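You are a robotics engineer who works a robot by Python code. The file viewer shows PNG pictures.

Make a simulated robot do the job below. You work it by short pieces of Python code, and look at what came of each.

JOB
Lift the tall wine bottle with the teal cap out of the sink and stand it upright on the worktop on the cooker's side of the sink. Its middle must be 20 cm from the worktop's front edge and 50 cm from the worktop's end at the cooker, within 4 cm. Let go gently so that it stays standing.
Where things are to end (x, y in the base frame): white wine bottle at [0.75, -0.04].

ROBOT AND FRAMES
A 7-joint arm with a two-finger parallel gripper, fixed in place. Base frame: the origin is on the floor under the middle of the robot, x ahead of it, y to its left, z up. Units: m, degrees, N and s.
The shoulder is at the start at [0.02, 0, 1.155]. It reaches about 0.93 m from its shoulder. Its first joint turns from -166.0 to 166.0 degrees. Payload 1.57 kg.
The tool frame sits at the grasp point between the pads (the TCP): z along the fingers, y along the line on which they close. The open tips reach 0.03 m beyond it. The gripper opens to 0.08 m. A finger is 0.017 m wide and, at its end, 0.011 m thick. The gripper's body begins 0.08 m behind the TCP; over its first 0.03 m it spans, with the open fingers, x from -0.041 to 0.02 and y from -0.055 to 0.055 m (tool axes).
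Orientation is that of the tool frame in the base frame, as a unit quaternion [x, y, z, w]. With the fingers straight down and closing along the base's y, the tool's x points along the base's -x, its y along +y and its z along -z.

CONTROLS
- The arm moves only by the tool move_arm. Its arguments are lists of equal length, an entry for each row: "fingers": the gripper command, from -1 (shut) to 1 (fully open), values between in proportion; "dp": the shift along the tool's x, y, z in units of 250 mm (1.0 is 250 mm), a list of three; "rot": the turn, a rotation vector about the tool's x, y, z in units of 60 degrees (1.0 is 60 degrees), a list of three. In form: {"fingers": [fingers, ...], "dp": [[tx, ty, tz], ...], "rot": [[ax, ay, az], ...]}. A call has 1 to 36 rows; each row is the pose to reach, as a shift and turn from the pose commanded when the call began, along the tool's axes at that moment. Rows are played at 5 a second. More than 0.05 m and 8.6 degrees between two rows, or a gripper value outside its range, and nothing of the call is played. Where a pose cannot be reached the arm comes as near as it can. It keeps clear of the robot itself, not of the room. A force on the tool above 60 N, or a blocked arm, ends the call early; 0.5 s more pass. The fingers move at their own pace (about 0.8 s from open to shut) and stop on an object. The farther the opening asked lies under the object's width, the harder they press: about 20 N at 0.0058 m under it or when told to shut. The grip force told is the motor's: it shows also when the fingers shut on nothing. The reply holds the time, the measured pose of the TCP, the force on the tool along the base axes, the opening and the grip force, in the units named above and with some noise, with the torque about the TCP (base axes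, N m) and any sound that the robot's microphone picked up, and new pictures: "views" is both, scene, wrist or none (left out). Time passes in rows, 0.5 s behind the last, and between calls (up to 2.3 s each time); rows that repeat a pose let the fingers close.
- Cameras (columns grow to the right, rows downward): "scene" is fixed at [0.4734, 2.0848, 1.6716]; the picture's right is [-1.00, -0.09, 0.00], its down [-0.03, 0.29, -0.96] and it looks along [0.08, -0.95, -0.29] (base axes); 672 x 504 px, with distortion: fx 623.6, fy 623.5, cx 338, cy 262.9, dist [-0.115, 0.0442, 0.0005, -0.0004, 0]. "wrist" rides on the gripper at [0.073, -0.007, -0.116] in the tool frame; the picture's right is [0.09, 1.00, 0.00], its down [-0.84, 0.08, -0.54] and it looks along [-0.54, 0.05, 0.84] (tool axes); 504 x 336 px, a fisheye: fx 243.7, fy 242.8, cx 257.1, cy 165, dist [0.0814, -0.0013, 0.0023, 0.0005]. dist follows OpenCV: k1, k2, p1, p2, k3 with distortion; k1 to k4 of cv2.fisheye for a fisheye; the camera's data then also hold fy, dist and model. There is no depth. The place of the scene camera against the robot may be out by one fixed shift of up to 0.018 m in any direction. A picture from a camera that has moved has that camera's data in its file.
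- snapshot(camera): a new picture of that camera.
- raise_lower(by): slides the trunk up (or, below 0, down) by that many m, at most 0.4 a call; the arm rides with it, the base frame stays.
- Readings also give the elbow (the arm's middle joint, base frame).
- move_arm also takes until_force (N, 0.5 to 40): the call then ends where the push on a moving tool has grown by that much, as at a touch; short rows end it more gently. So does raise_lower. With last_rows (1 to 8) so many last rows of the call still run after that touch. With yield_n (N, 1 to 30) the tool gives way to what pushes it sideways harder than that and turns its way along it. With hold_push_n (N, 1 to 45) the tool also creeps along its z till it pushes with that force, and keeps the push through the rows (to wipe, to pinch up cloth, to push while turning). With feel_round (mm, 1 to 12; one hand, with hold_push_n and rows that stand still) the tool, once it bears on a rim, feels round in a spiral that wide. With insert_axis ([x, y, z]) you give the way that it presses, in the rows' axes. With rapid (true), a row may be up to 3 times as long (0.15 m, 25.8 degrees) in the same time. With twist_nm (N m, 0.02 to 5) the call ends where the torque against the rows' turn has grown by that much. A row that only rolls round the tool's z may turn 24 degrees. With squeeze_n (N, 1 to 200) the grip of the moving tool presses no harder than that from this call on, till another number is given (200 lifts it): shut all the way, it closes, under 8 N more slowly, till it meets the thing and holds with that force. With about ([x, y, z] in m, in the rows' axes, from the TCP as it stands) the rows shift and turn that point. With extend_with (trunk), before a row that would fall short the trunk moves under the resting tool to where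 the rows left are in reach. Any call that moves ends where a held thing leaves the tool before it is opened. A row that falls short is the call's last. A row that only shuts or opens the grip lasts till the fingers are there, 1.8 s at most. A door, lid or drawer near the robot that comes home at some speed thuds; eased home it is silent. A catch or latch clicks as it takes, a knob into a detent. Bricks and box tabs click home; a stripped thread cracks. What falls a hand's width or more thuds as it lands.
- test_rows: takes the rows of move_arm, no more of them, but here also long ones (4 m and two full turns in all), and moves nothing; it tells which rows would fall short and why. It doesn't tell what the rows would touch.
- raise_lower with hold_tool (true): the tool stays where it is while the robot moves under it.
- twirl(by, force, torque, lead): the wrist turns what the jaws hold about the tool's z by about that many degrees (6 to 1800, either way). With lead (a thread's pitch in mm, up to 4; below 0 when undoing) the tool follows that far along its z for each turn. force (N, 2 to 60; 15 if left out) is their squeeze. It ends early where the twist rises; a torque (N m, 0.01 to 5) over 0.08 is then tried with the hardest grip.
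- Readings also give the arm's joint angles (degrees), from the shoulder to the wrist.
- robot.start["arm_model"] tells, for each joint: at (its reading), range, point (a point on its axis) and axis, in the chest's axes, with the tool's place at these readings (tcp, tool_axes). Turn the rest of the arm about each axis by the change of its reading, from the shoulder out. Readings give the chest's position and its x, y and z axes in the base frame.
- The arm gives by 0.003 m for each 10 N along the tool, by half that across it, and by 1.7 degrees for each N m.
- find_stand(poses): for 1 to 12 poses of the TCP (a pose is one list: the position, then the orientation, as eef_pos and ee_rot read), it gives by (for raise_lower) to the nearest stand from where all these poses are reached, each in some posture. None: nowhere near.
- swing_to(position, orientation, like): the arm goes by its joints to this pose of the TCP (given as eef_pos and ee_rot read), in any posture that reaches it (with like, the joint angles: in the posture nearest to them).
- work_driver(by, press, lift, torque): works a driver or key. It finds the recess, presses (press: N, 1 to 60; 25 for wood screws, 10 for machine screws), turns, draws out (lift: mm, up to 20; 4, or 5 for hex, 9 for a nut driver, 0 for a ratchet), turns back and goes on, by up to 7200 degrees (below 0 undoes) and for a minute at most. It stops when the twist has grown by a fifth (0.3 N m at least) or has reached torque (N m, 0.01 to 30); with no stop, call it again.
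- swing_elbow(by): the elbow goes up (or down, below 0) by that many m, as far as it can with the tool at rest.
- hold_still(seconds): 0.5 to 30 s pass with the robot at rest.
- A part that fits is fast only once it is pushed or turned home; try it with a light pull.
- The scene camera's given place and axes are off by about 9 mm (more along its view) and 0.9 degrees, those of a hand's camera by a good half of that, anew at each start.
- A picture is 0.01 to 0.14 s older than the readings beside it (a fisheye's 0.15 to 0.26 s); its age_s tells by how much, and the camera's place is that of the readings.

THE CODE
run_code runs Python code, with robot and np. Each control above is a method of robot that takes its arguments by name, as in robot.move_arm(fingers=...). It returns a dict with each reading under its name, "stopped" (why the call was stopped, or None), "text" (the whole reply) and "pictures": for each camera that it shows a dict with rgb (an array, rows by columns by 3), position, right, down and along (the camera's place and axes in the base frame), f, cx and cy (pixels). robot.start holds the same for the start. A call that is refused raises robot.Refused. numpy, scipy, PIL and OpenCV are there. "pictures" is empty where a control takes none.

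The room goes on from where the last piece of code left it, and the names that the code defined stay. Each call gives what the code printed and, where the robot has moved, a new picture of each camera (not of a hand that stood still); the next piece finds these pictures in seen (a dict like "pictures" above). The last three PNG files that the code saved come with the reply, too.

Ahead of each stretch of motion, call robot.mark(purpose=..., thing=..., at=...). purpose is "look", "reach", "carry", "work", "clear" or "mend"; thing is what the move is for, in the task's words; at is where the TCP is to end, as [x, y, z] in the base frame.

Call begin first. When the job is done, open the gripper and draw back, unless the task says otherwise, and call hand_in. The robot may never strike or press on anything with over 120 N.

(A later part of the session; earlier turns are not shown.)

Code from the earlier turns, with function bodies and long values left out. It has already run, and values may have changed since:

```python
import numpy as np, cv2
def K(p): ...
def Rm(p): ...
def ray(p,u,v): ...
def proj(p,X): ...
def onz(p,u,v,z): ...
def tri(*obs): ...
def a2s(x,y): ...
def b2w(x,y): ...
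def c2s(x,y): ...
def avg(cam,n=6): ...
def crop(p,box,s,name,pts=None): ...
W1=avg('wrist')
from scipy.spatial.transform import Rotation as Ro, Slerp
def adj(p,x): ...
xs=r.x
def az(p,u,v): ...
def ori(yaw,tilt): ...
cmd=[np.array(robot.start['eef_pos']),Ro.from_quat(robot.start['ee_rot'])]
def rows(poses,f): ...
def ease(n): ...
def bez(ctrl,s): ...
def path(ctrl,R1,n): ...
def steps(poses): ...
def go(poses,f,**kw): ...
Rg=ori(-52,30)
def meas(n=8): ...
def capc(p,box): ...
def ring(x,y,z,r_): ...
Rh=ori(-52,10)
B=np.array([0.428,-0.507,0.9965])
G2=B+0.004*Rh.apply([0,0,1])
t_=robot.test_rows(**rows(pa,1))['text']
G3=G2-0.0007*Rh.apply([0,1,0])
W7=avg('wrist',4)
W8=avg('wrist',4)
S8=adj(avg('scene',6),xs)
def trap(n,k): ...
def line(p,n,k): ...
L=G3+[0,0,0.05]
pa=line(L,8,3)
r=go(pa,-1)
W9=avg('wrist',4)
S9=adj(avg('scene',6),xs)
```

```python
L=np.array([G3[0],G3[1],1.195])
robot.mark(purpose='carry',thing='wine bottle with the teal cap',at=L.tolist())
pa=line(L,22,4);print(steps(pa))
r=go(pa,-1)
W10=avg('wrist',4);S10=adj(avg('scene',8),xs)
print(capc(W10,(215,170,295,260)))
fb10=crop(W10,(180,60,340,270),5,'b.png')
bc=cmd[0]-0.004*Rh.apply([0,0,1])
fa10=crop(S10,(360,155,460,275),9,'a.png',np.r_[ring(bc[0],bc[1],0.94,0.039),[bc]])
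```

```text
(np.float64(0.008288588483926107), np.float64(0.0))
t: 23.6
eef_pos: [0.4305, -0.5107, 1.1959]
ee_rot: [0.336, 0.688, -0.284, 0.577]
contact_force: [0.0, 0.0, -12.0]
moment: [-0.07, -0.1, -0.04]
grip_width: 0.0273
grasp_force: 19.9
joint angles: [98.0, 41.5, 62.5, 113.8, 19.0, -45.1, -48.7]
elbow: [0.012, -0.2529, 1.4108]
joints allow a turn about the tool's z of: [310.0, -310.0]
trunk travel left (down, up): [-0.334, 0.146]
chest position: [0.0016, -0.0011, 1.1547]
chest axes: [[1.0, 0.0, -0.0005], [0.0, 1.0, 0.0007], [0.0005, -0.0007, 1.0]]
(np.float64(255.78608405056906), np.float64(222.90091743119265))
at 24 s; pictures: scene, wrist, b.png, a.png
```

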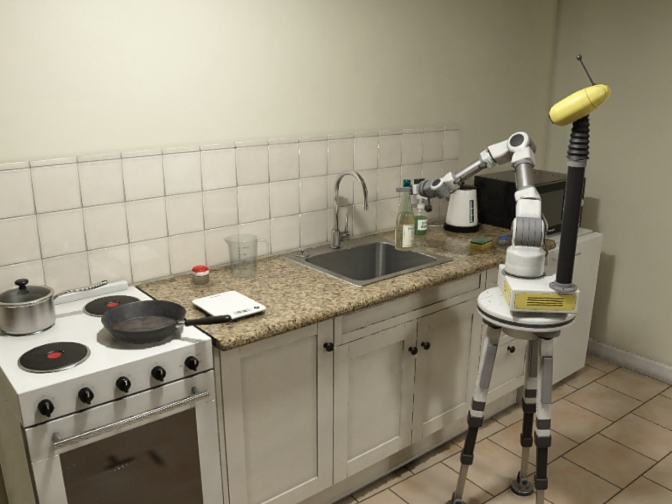

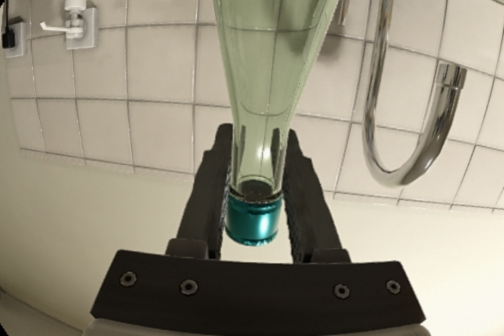

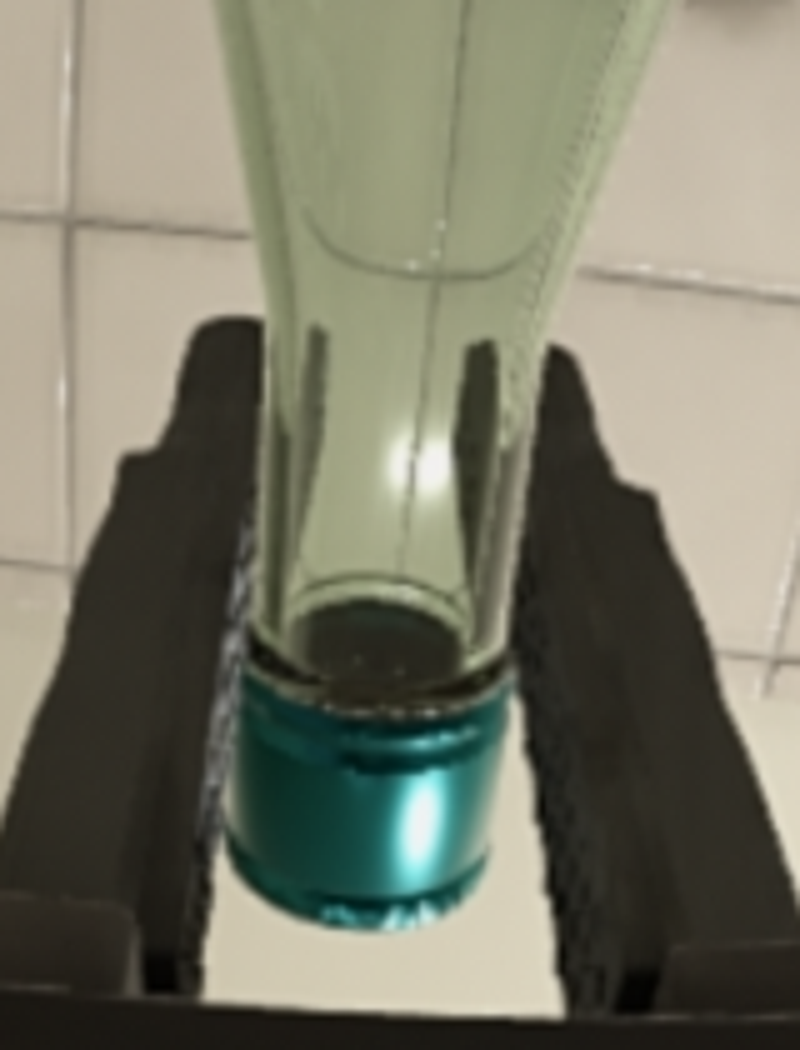

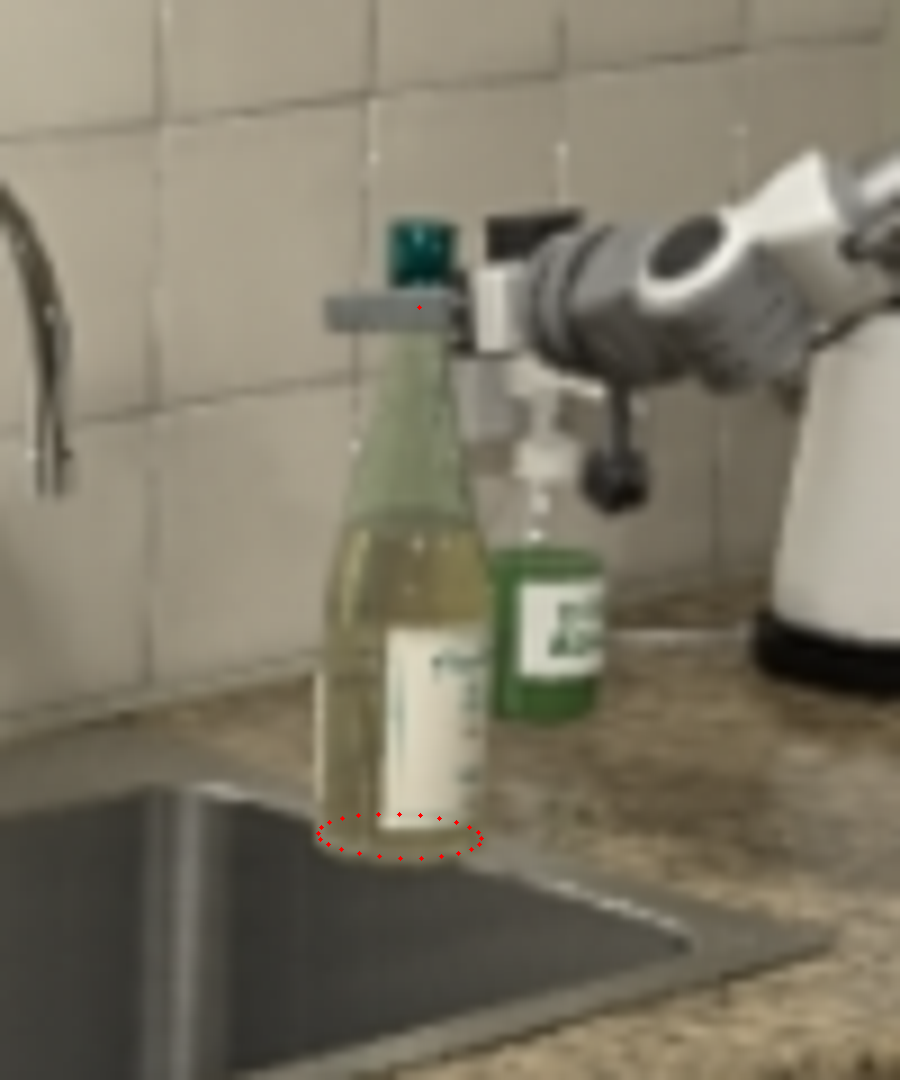

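```python
Rp=ori(-15,10); T=np.array([0.75,-0.04,1.18]); T[:2]+=0.004*Rp.apply([0,0,1])[:2]
ctrl=[cmd[0],[0.47,-0.34,1.197],[0.60,-0.16,1.20],T]
sl=Slerp([0,1],Ro.concatenate([cmd[1],Rp]))
pa=[(bez(ctrl,s),sl(min(s,1))) for s in trap(36,9)]
print(steps(pa),min(np.linalg.norm(p[:2]-[0.593,-0.452]) for p,_ in pa))
t_=robot.test_rows(**rows(pa,-1))['text'];print(t_)
if 'every row' in t_:
    robot.mark(purpose='carry',thing='wine bottle with the teal cap',at=T.tolist())
    r=go(pa,-1)
    W11=avg('wrist',4);S11=adj(avg('scene',8),xs)
    print(capc(W11,(215,170,295,260)))
    fb11=crop(W11,(180,60,340,270),5,'b.png')
    fa11=crop(S11,(260,180,380,320),8,'a.png',np.r_[ring(0.75,-0.04,0.92,0.039),[[0.75,-0.04,1.18],[0.75,-0.04,1.215]]])
```

```text
(np.float64(0.022272985463177727), np.float64(1.3703703703703782)) 0.13608062576909552
every row is in reach
t: 31.6
eef_pos: [0.7543, -0.0424, 1.1791]
ee_rot: [0.101, 0.76, -0.087, 0.637]
contact_force: [-0.4, 0.2, -12.0]
moment: [-0.04, -0.09, 0.01]
grip_width: 0.0272
grasp_force: 20.2
joint angles: [37.3, 54.4, 61.1, 94.7, 30.7, -53.6, -65.1]
elbow: [0.2788, -0.1599, 1.3525]
joints allow a turn about the tool's z of: [310.0, -330.0]
trunk travel left (down, up): [-0.334, 0.146]
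chest position: [0.002, -0.0001, 1.1534]
chest axes: [[1.0, 0.0, -0.0009], [0.0, 1.0, 0.0001], [0.0009, -0.0001, 1.0]]
(np.float64(254.99208629503147), np.float64(216.34105929575156))
at 32 s; pictures: scene, wrist, b.png, a.png
```

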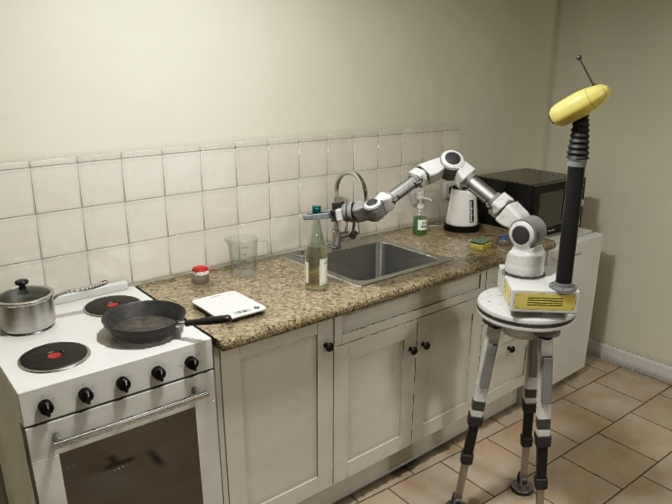

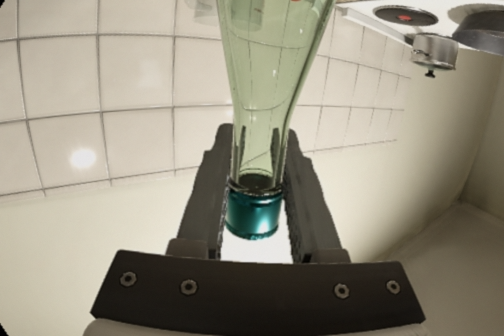

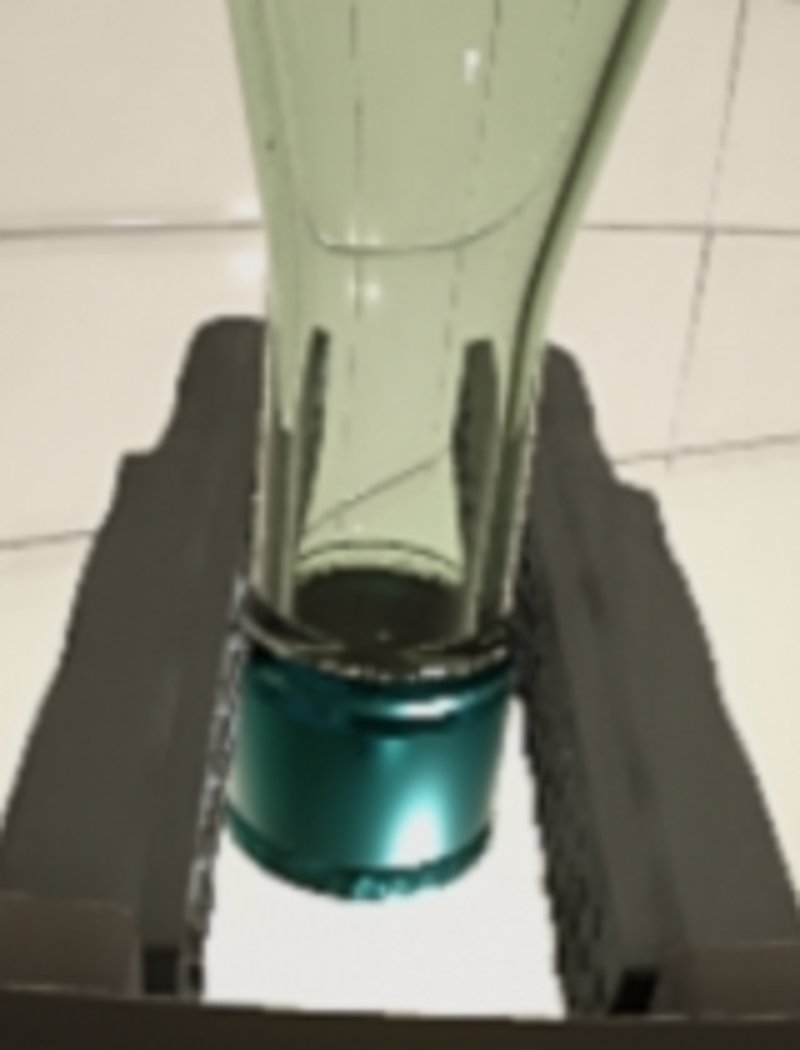

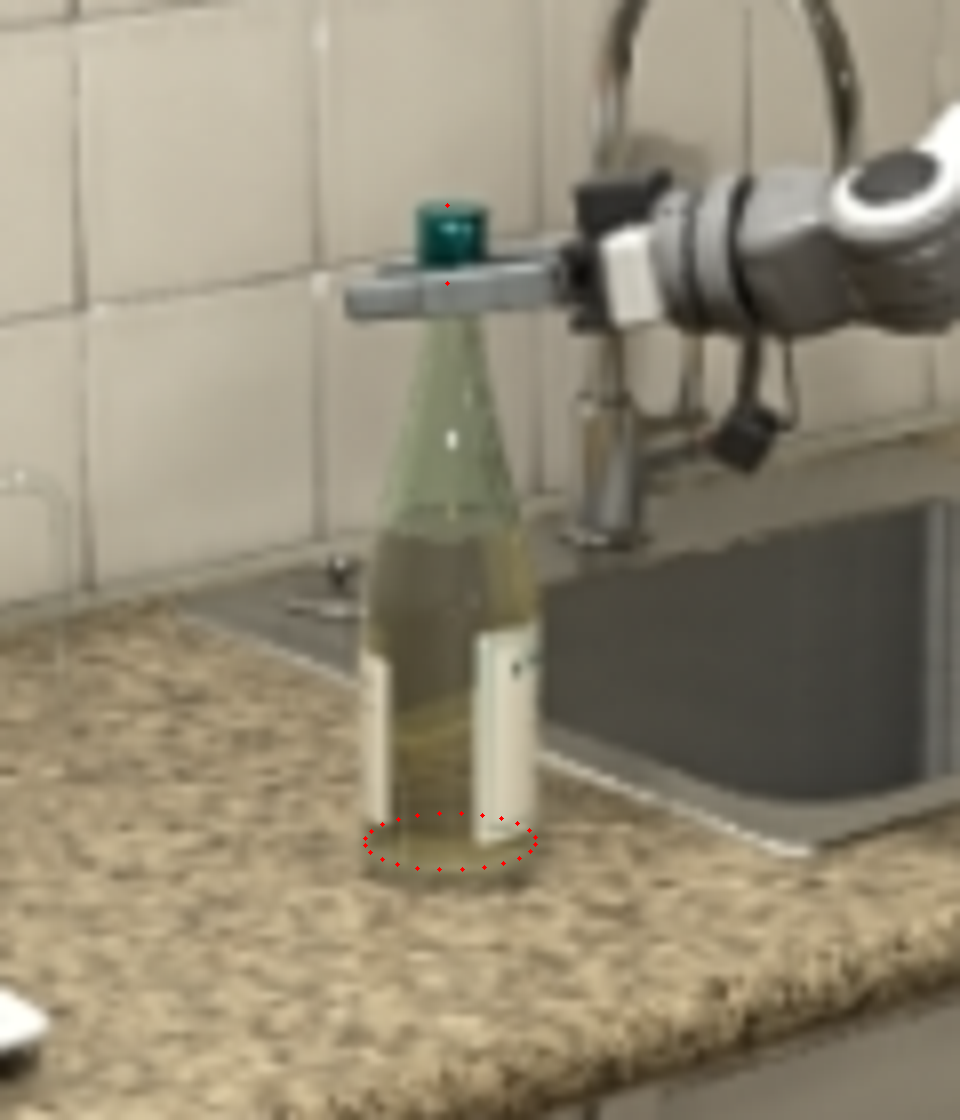

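```python
robot.mark(purpose='carry',thing='wine bottle with the teal cap',at=[T[0],T[1],1.165])
pa=[(cmd[0]-[0,0,0.002*i],Rp) for i in range(1,16)]
r=go(pa,-1,until_force=7)
S12=adj(avg('scene',8),xs)
fa12=crop(S12,(260,180,380,320),8,'a.png',np.r_[ring(0.75,-0.04,0.90,0.039),[[0.75,-0.04,1.2]]])
```

```text
t: 33.5
eef_pos: [0.7542, -0.0415, 1.1733]
ee_rot: [0.101, 0.76, -0.087, 0.636]
contact_force: [0.7, -0.4, -6.9]
moment: [0.03, -0.09, 0.0]
grip_width: 0.0272
grasp_force: 20.4
joint angles: [37.1, 54.8, 60.6, 95.0, 29.9, -53.9, -64.3]
elbow: [0.282, -0.1626, 1.3473]
joints allow a turn about the tool's z of: [310.0, -330.0]
trunk travel left (down, up): [-0.334, 0.146]
chest position: [0.0018, -0.0, 1.1534]
chest axes: [[1.0, 0.0, -0.0007], [0.0, 1.0, 0.0], [0.0007, 0.0, 1.0]]
stopped in row 7: the force on the tool changed by as much as was asked; the commanded pose now lies on the row's line, as far along as the tool got
at 33 s; pictures: scene, wrist, a.png
```

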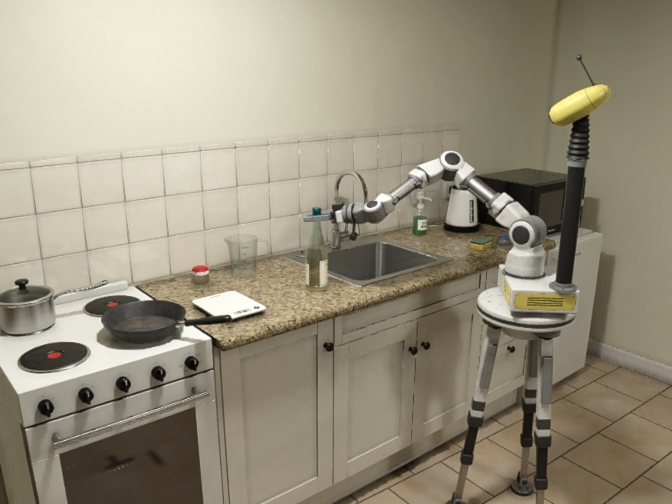

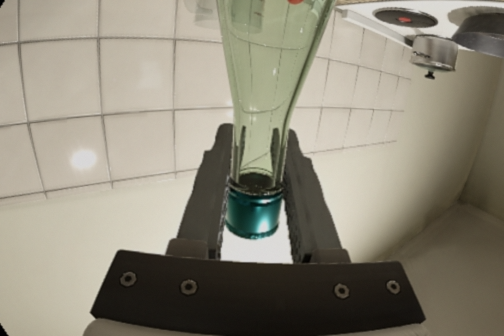

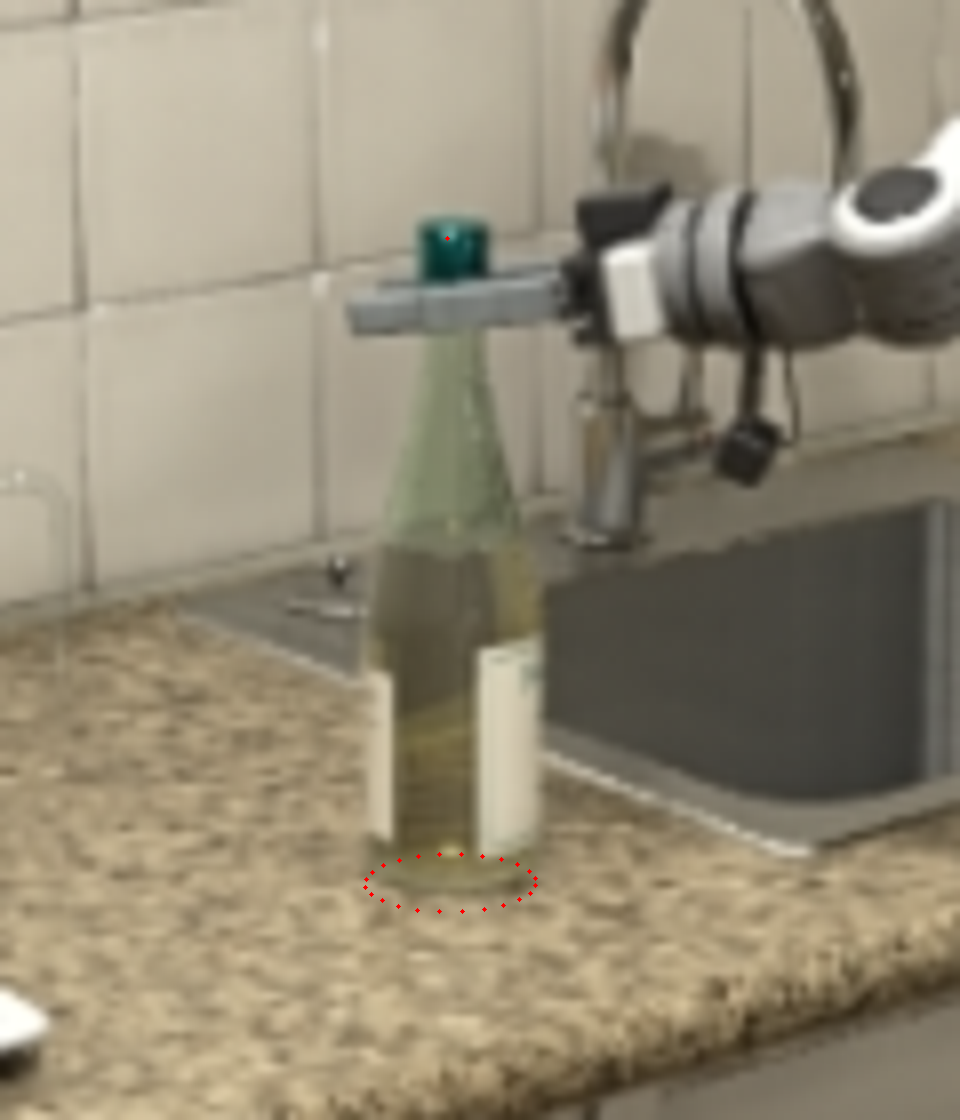

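```python
cmd[1]=Rp
p=cmd[0]-[0,0,0.0015]
r=go([(p,Rp)],-1)
if r['contact_force'][2]>-4.5:
    zp=Rp.apply([0,0,1]); E=p-0.17*zp+[0,0,0.02]
    robot.mark(purpose='clear',thing='wine bottle with the teal cap',at=E.tolist())
    pa=[(p,Rp)]*6+path([p-0.09*zp,E],Rp,10)
    r=go(pa,[-0.4,-0.3,-0.18,0.1,0.5,0.9]+[1]*10)
S13=adj(avg('scene',8),xs);W13=avg('wrist',4)
fa13=crop(S13,(260,180,380,320),8,'a.png',np.r_[ring(0.75,-0.04,0.908,0.039),[[0.75,-0.04,1.195]]])
fb13=crop(W13,(0,0,504,336),3,'b.png',np.array([[0.75,-0.04,z] for z in(1.195,1.15,1.1,1.05)]))
```

```text
t: 33.8
eef_pos: [0.7542, -0.0415, 1.1734]
ee_rot: [0.101, 0.76, -0.087, 0.636]
contact_force: [0.5, -0.7, -5.9]
moment: [0.03, -0.02, -0.05]
grip_width: 0.0272
grasp_force: 20.0
joint angles: [37.1, 54.8, 60.5, 95.0, 29.9, -53.9, -64.2]
elbow: [0.282, -0.1626, 1.3473]
joints allow a turn about the tool's z of: [310.0, -330.0]
trunk travel left (down, up): [-0.334, 0.146]
chest position: [0.0017, -0.0, 1.1534]
chest axes: [[1.0, 0.0, -0.0006], [0.0, 1.0, 0.0], [0.0006, 0.0, 1.0]]
at 34 s; pictures: scene, wrist, a.png, b.png
```

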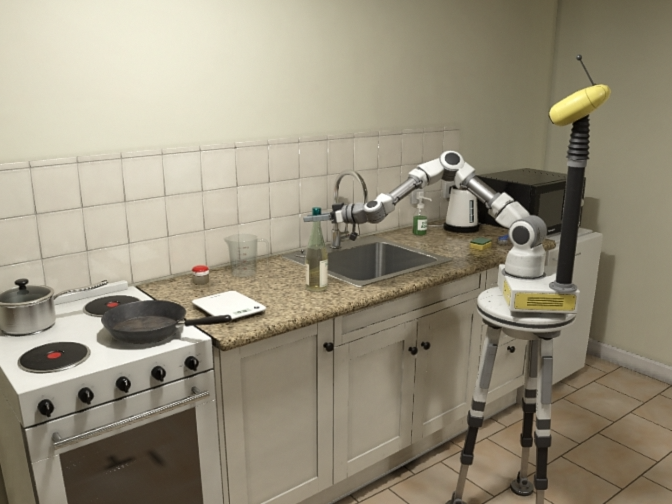

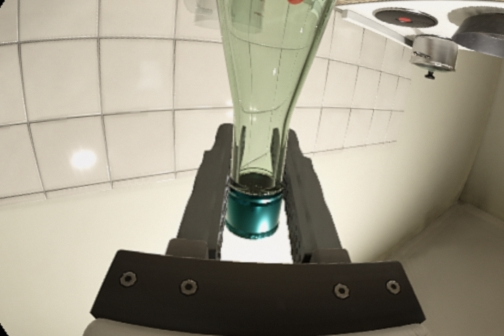

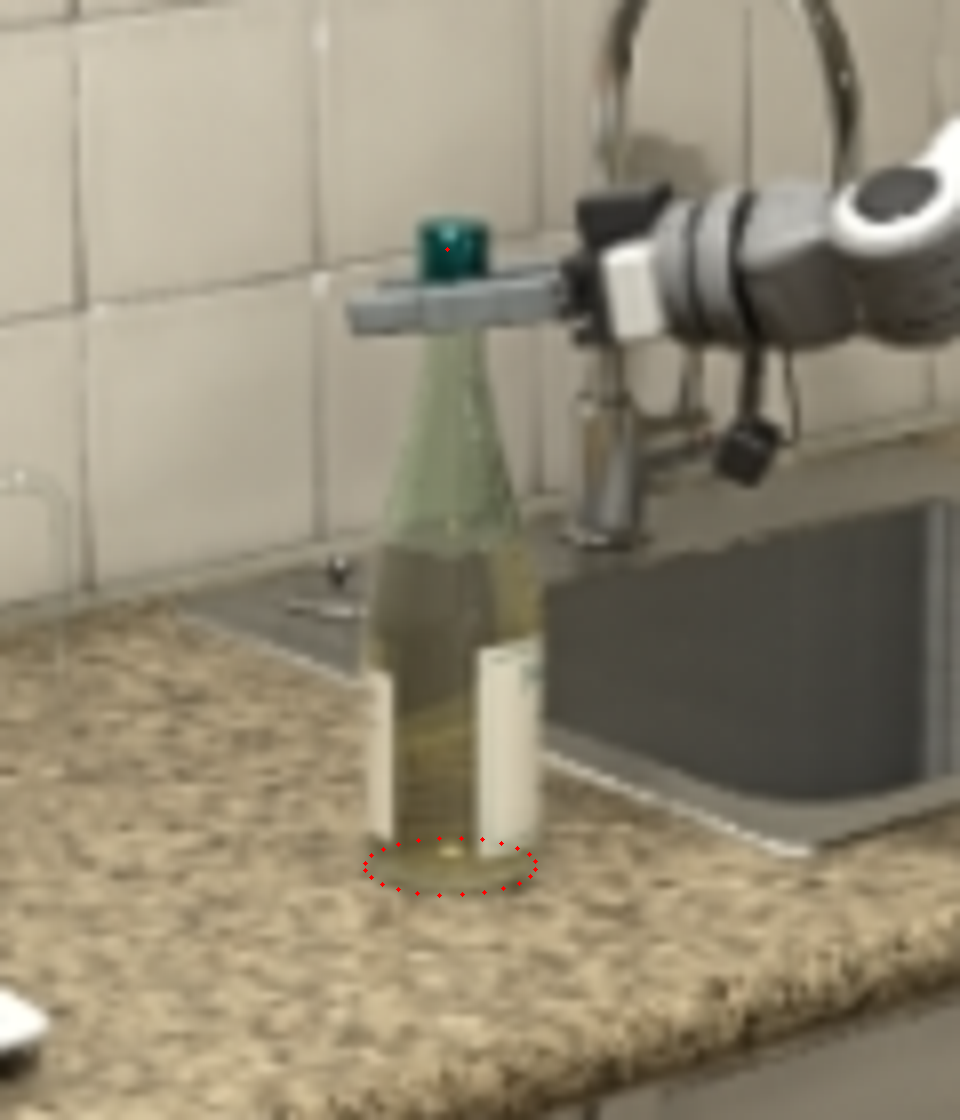

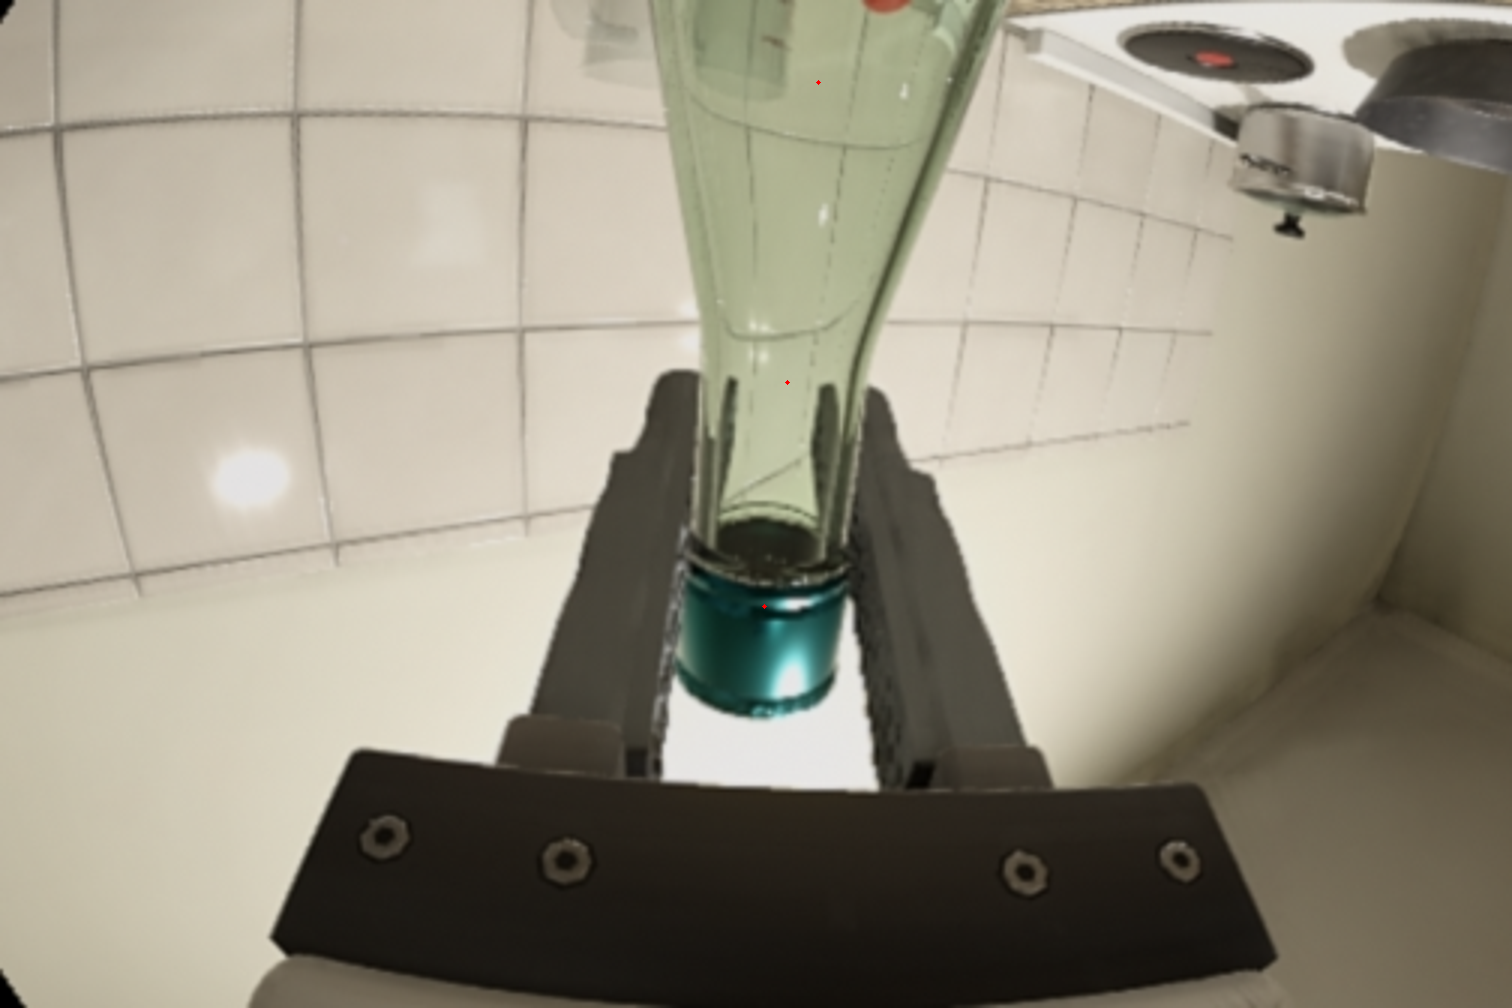

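```python
p=cmd[0]-[0,0,0.001]
zp=Rp.apply([0,0,1]); E=p-0.17*zp+[0,0,0.02]
robot.mark(purpose='clear',thing='wine bottle with the teal cap',at=E.tolist())
pa=[(p,Rp)]*8+[(bez([p,p-0.09*zp,E],s),Rp) for s in ease(10)]
fs=[-1,-0.5,-0.36,-0.24,-0.1,0.2,0.6,1]+[1]*10
t_=robot.test_rows(**rows(pa,fs))['text'];print(t_)
if 'every row' in t_: r=go(pa,fs)
S13=adj(avg('scene',8),xs);W13=avg('wrist',4)
fa13=crop(S13,(260,180,380,320),8,'a.png',np.r_[ring(0.75,-0.04,0.908,0.039),[[0.75,-0.04,1.195]]])
fb13=crop(W13,(0,0,504,336),3,'b.png',np.array([[0.75,-0.04,z] for z in(1.195,1.15,1.1,1.05)]))
```

```text
every row is in reach
t: 39.3
eef_pos: [0.593, 0.0056, 1.2192]
ee_rot: [0.101, 0.759, -0.087, 0.638]
contact_force: [-0.3, -0.4, 0.7]
moment: [0.01, 0.01, -0.01]
grip_width: 0.0799
grasp_force: 0.0
joint angles: [50.4, 34.8, 74.3, 126.0, 39.6, -65.2, -53.4]
elbow: [0.1803, -0.1445, 1.4406]
joints allow a turn about the tool's z of: [310.0, -140.0]
trunk travel left (down, up): [-0.334, 0.146]
chest position: [0.0005, -0.001, 1.1539]
chest axes: [[1.0, 0.0, -0.0001], [0.0, 1.0, 0.0], [0.0001, 0.0, 1.0]]
at 39 s; pictures: scene, wrist, a.png, b.png
```

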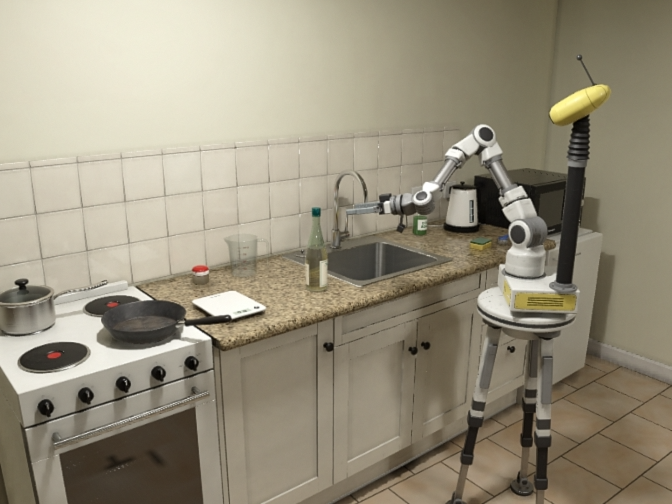

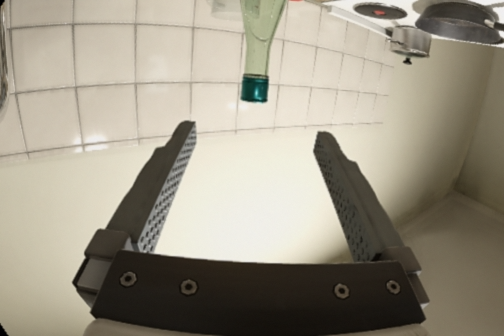

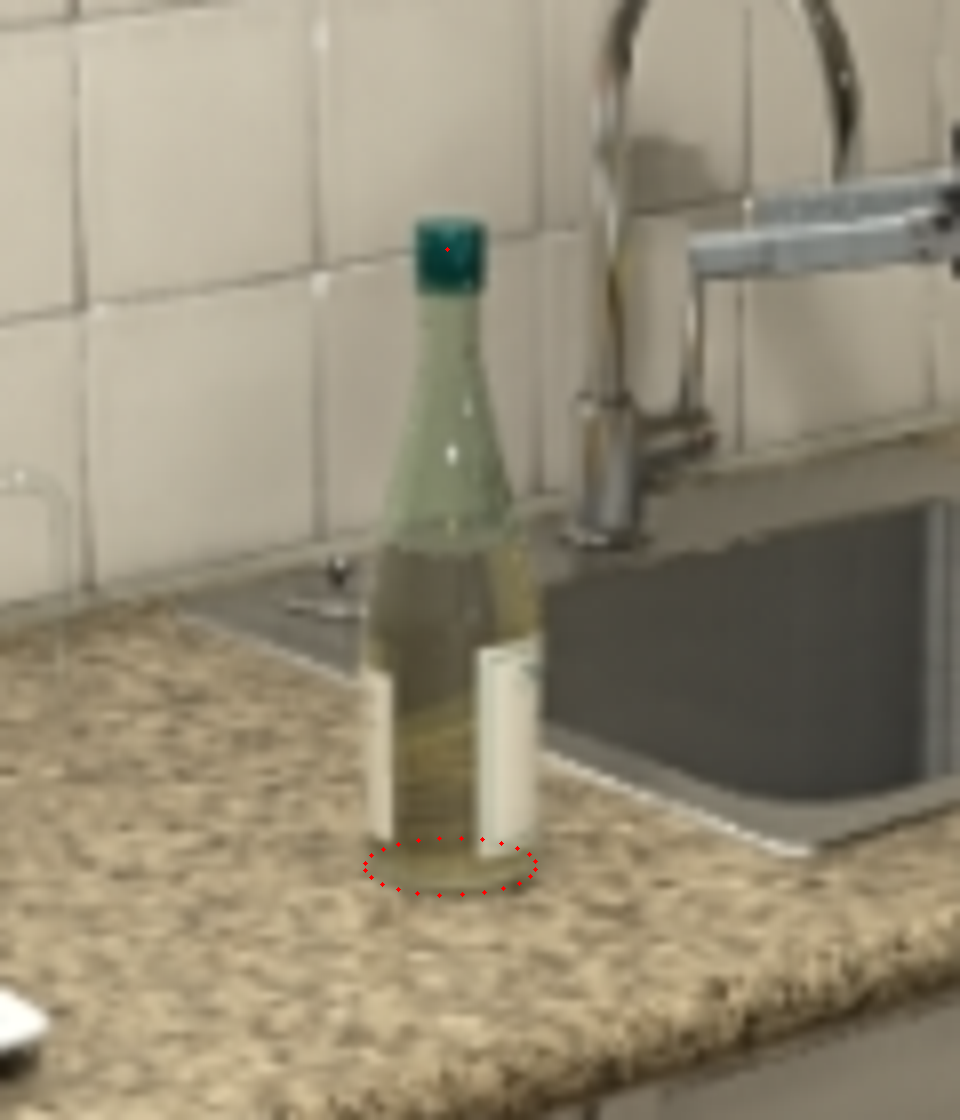

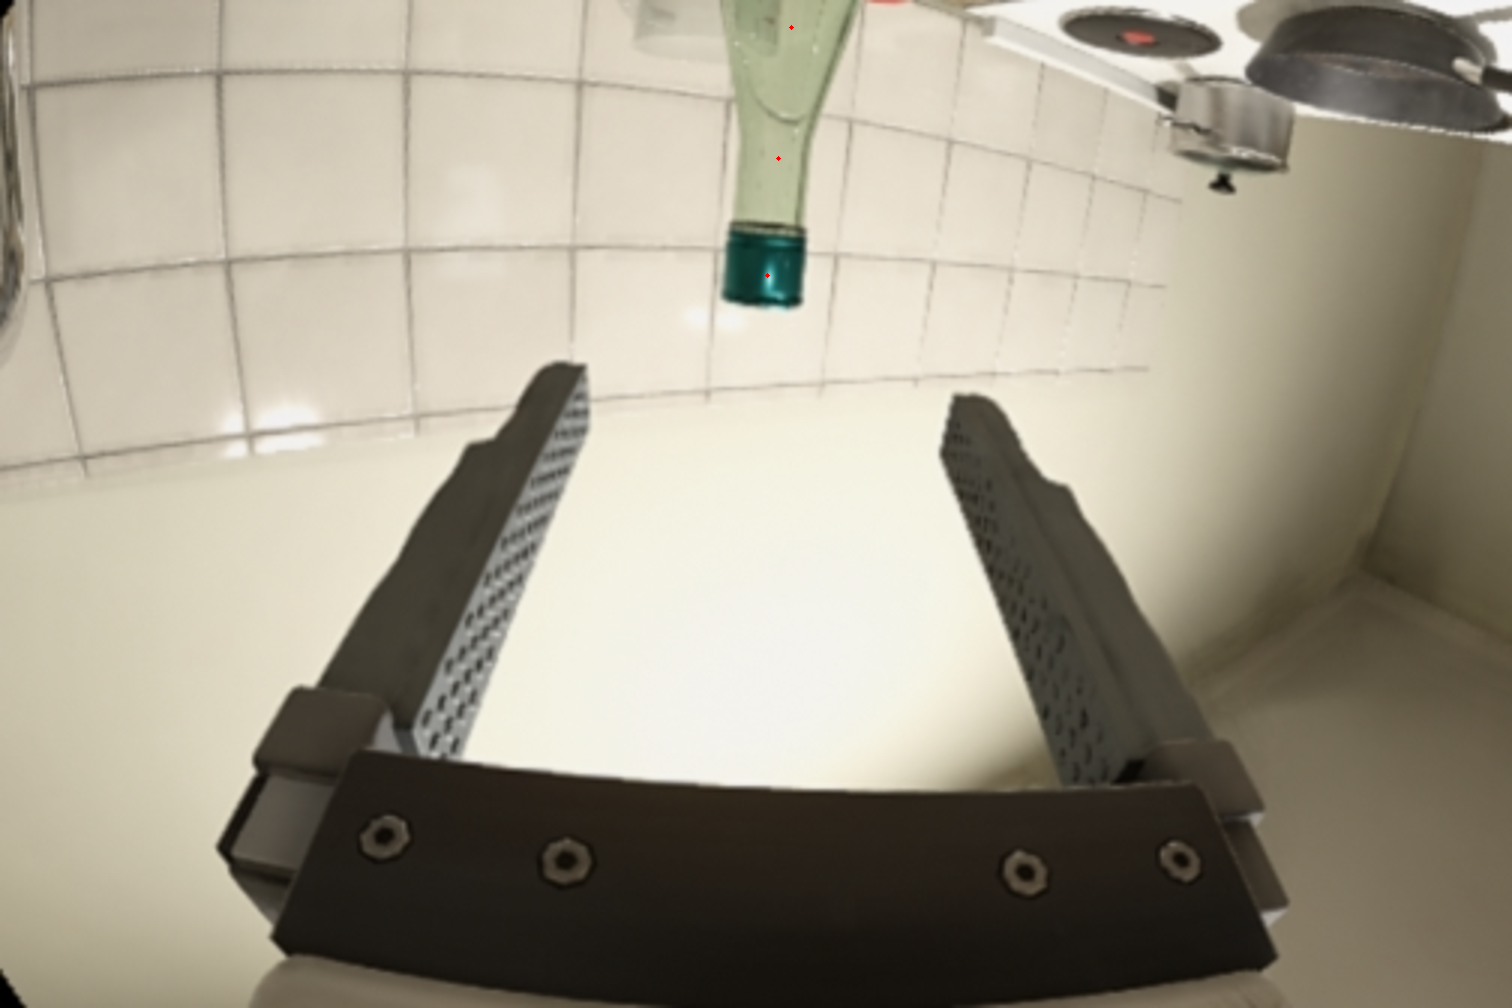

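```python
X,err=tri((S13,*fa13(451,255)),(W13,*fb13(765,267)));print(X,err)
a=onz(W1,*b2w(330,0),0.90);b=onz(W1,*b2w(1020,700),0.90);t=(b-a)[:2]/np.linalg.norm(b-a);n=np.array([t[1],-t[0]])
print('front',(X-a)[:2]@n,'end',[(onz(S13,*c2s(*q),0.908)-X)[:2]@t for q in[(440,685),(275,572)]])
```

```text
[ 0.7484 -0.0409  1.1921] [0.00010199088187264543, 0.00010199088187229392]
front 0.19805644659820332 end [np.float64(0.5158877626490197), np.float64(0.5002635180667747)]
at 39 s; pictures: none, as the robot has not moved
```

Request:
hand_in()

```text
Handed in.
```

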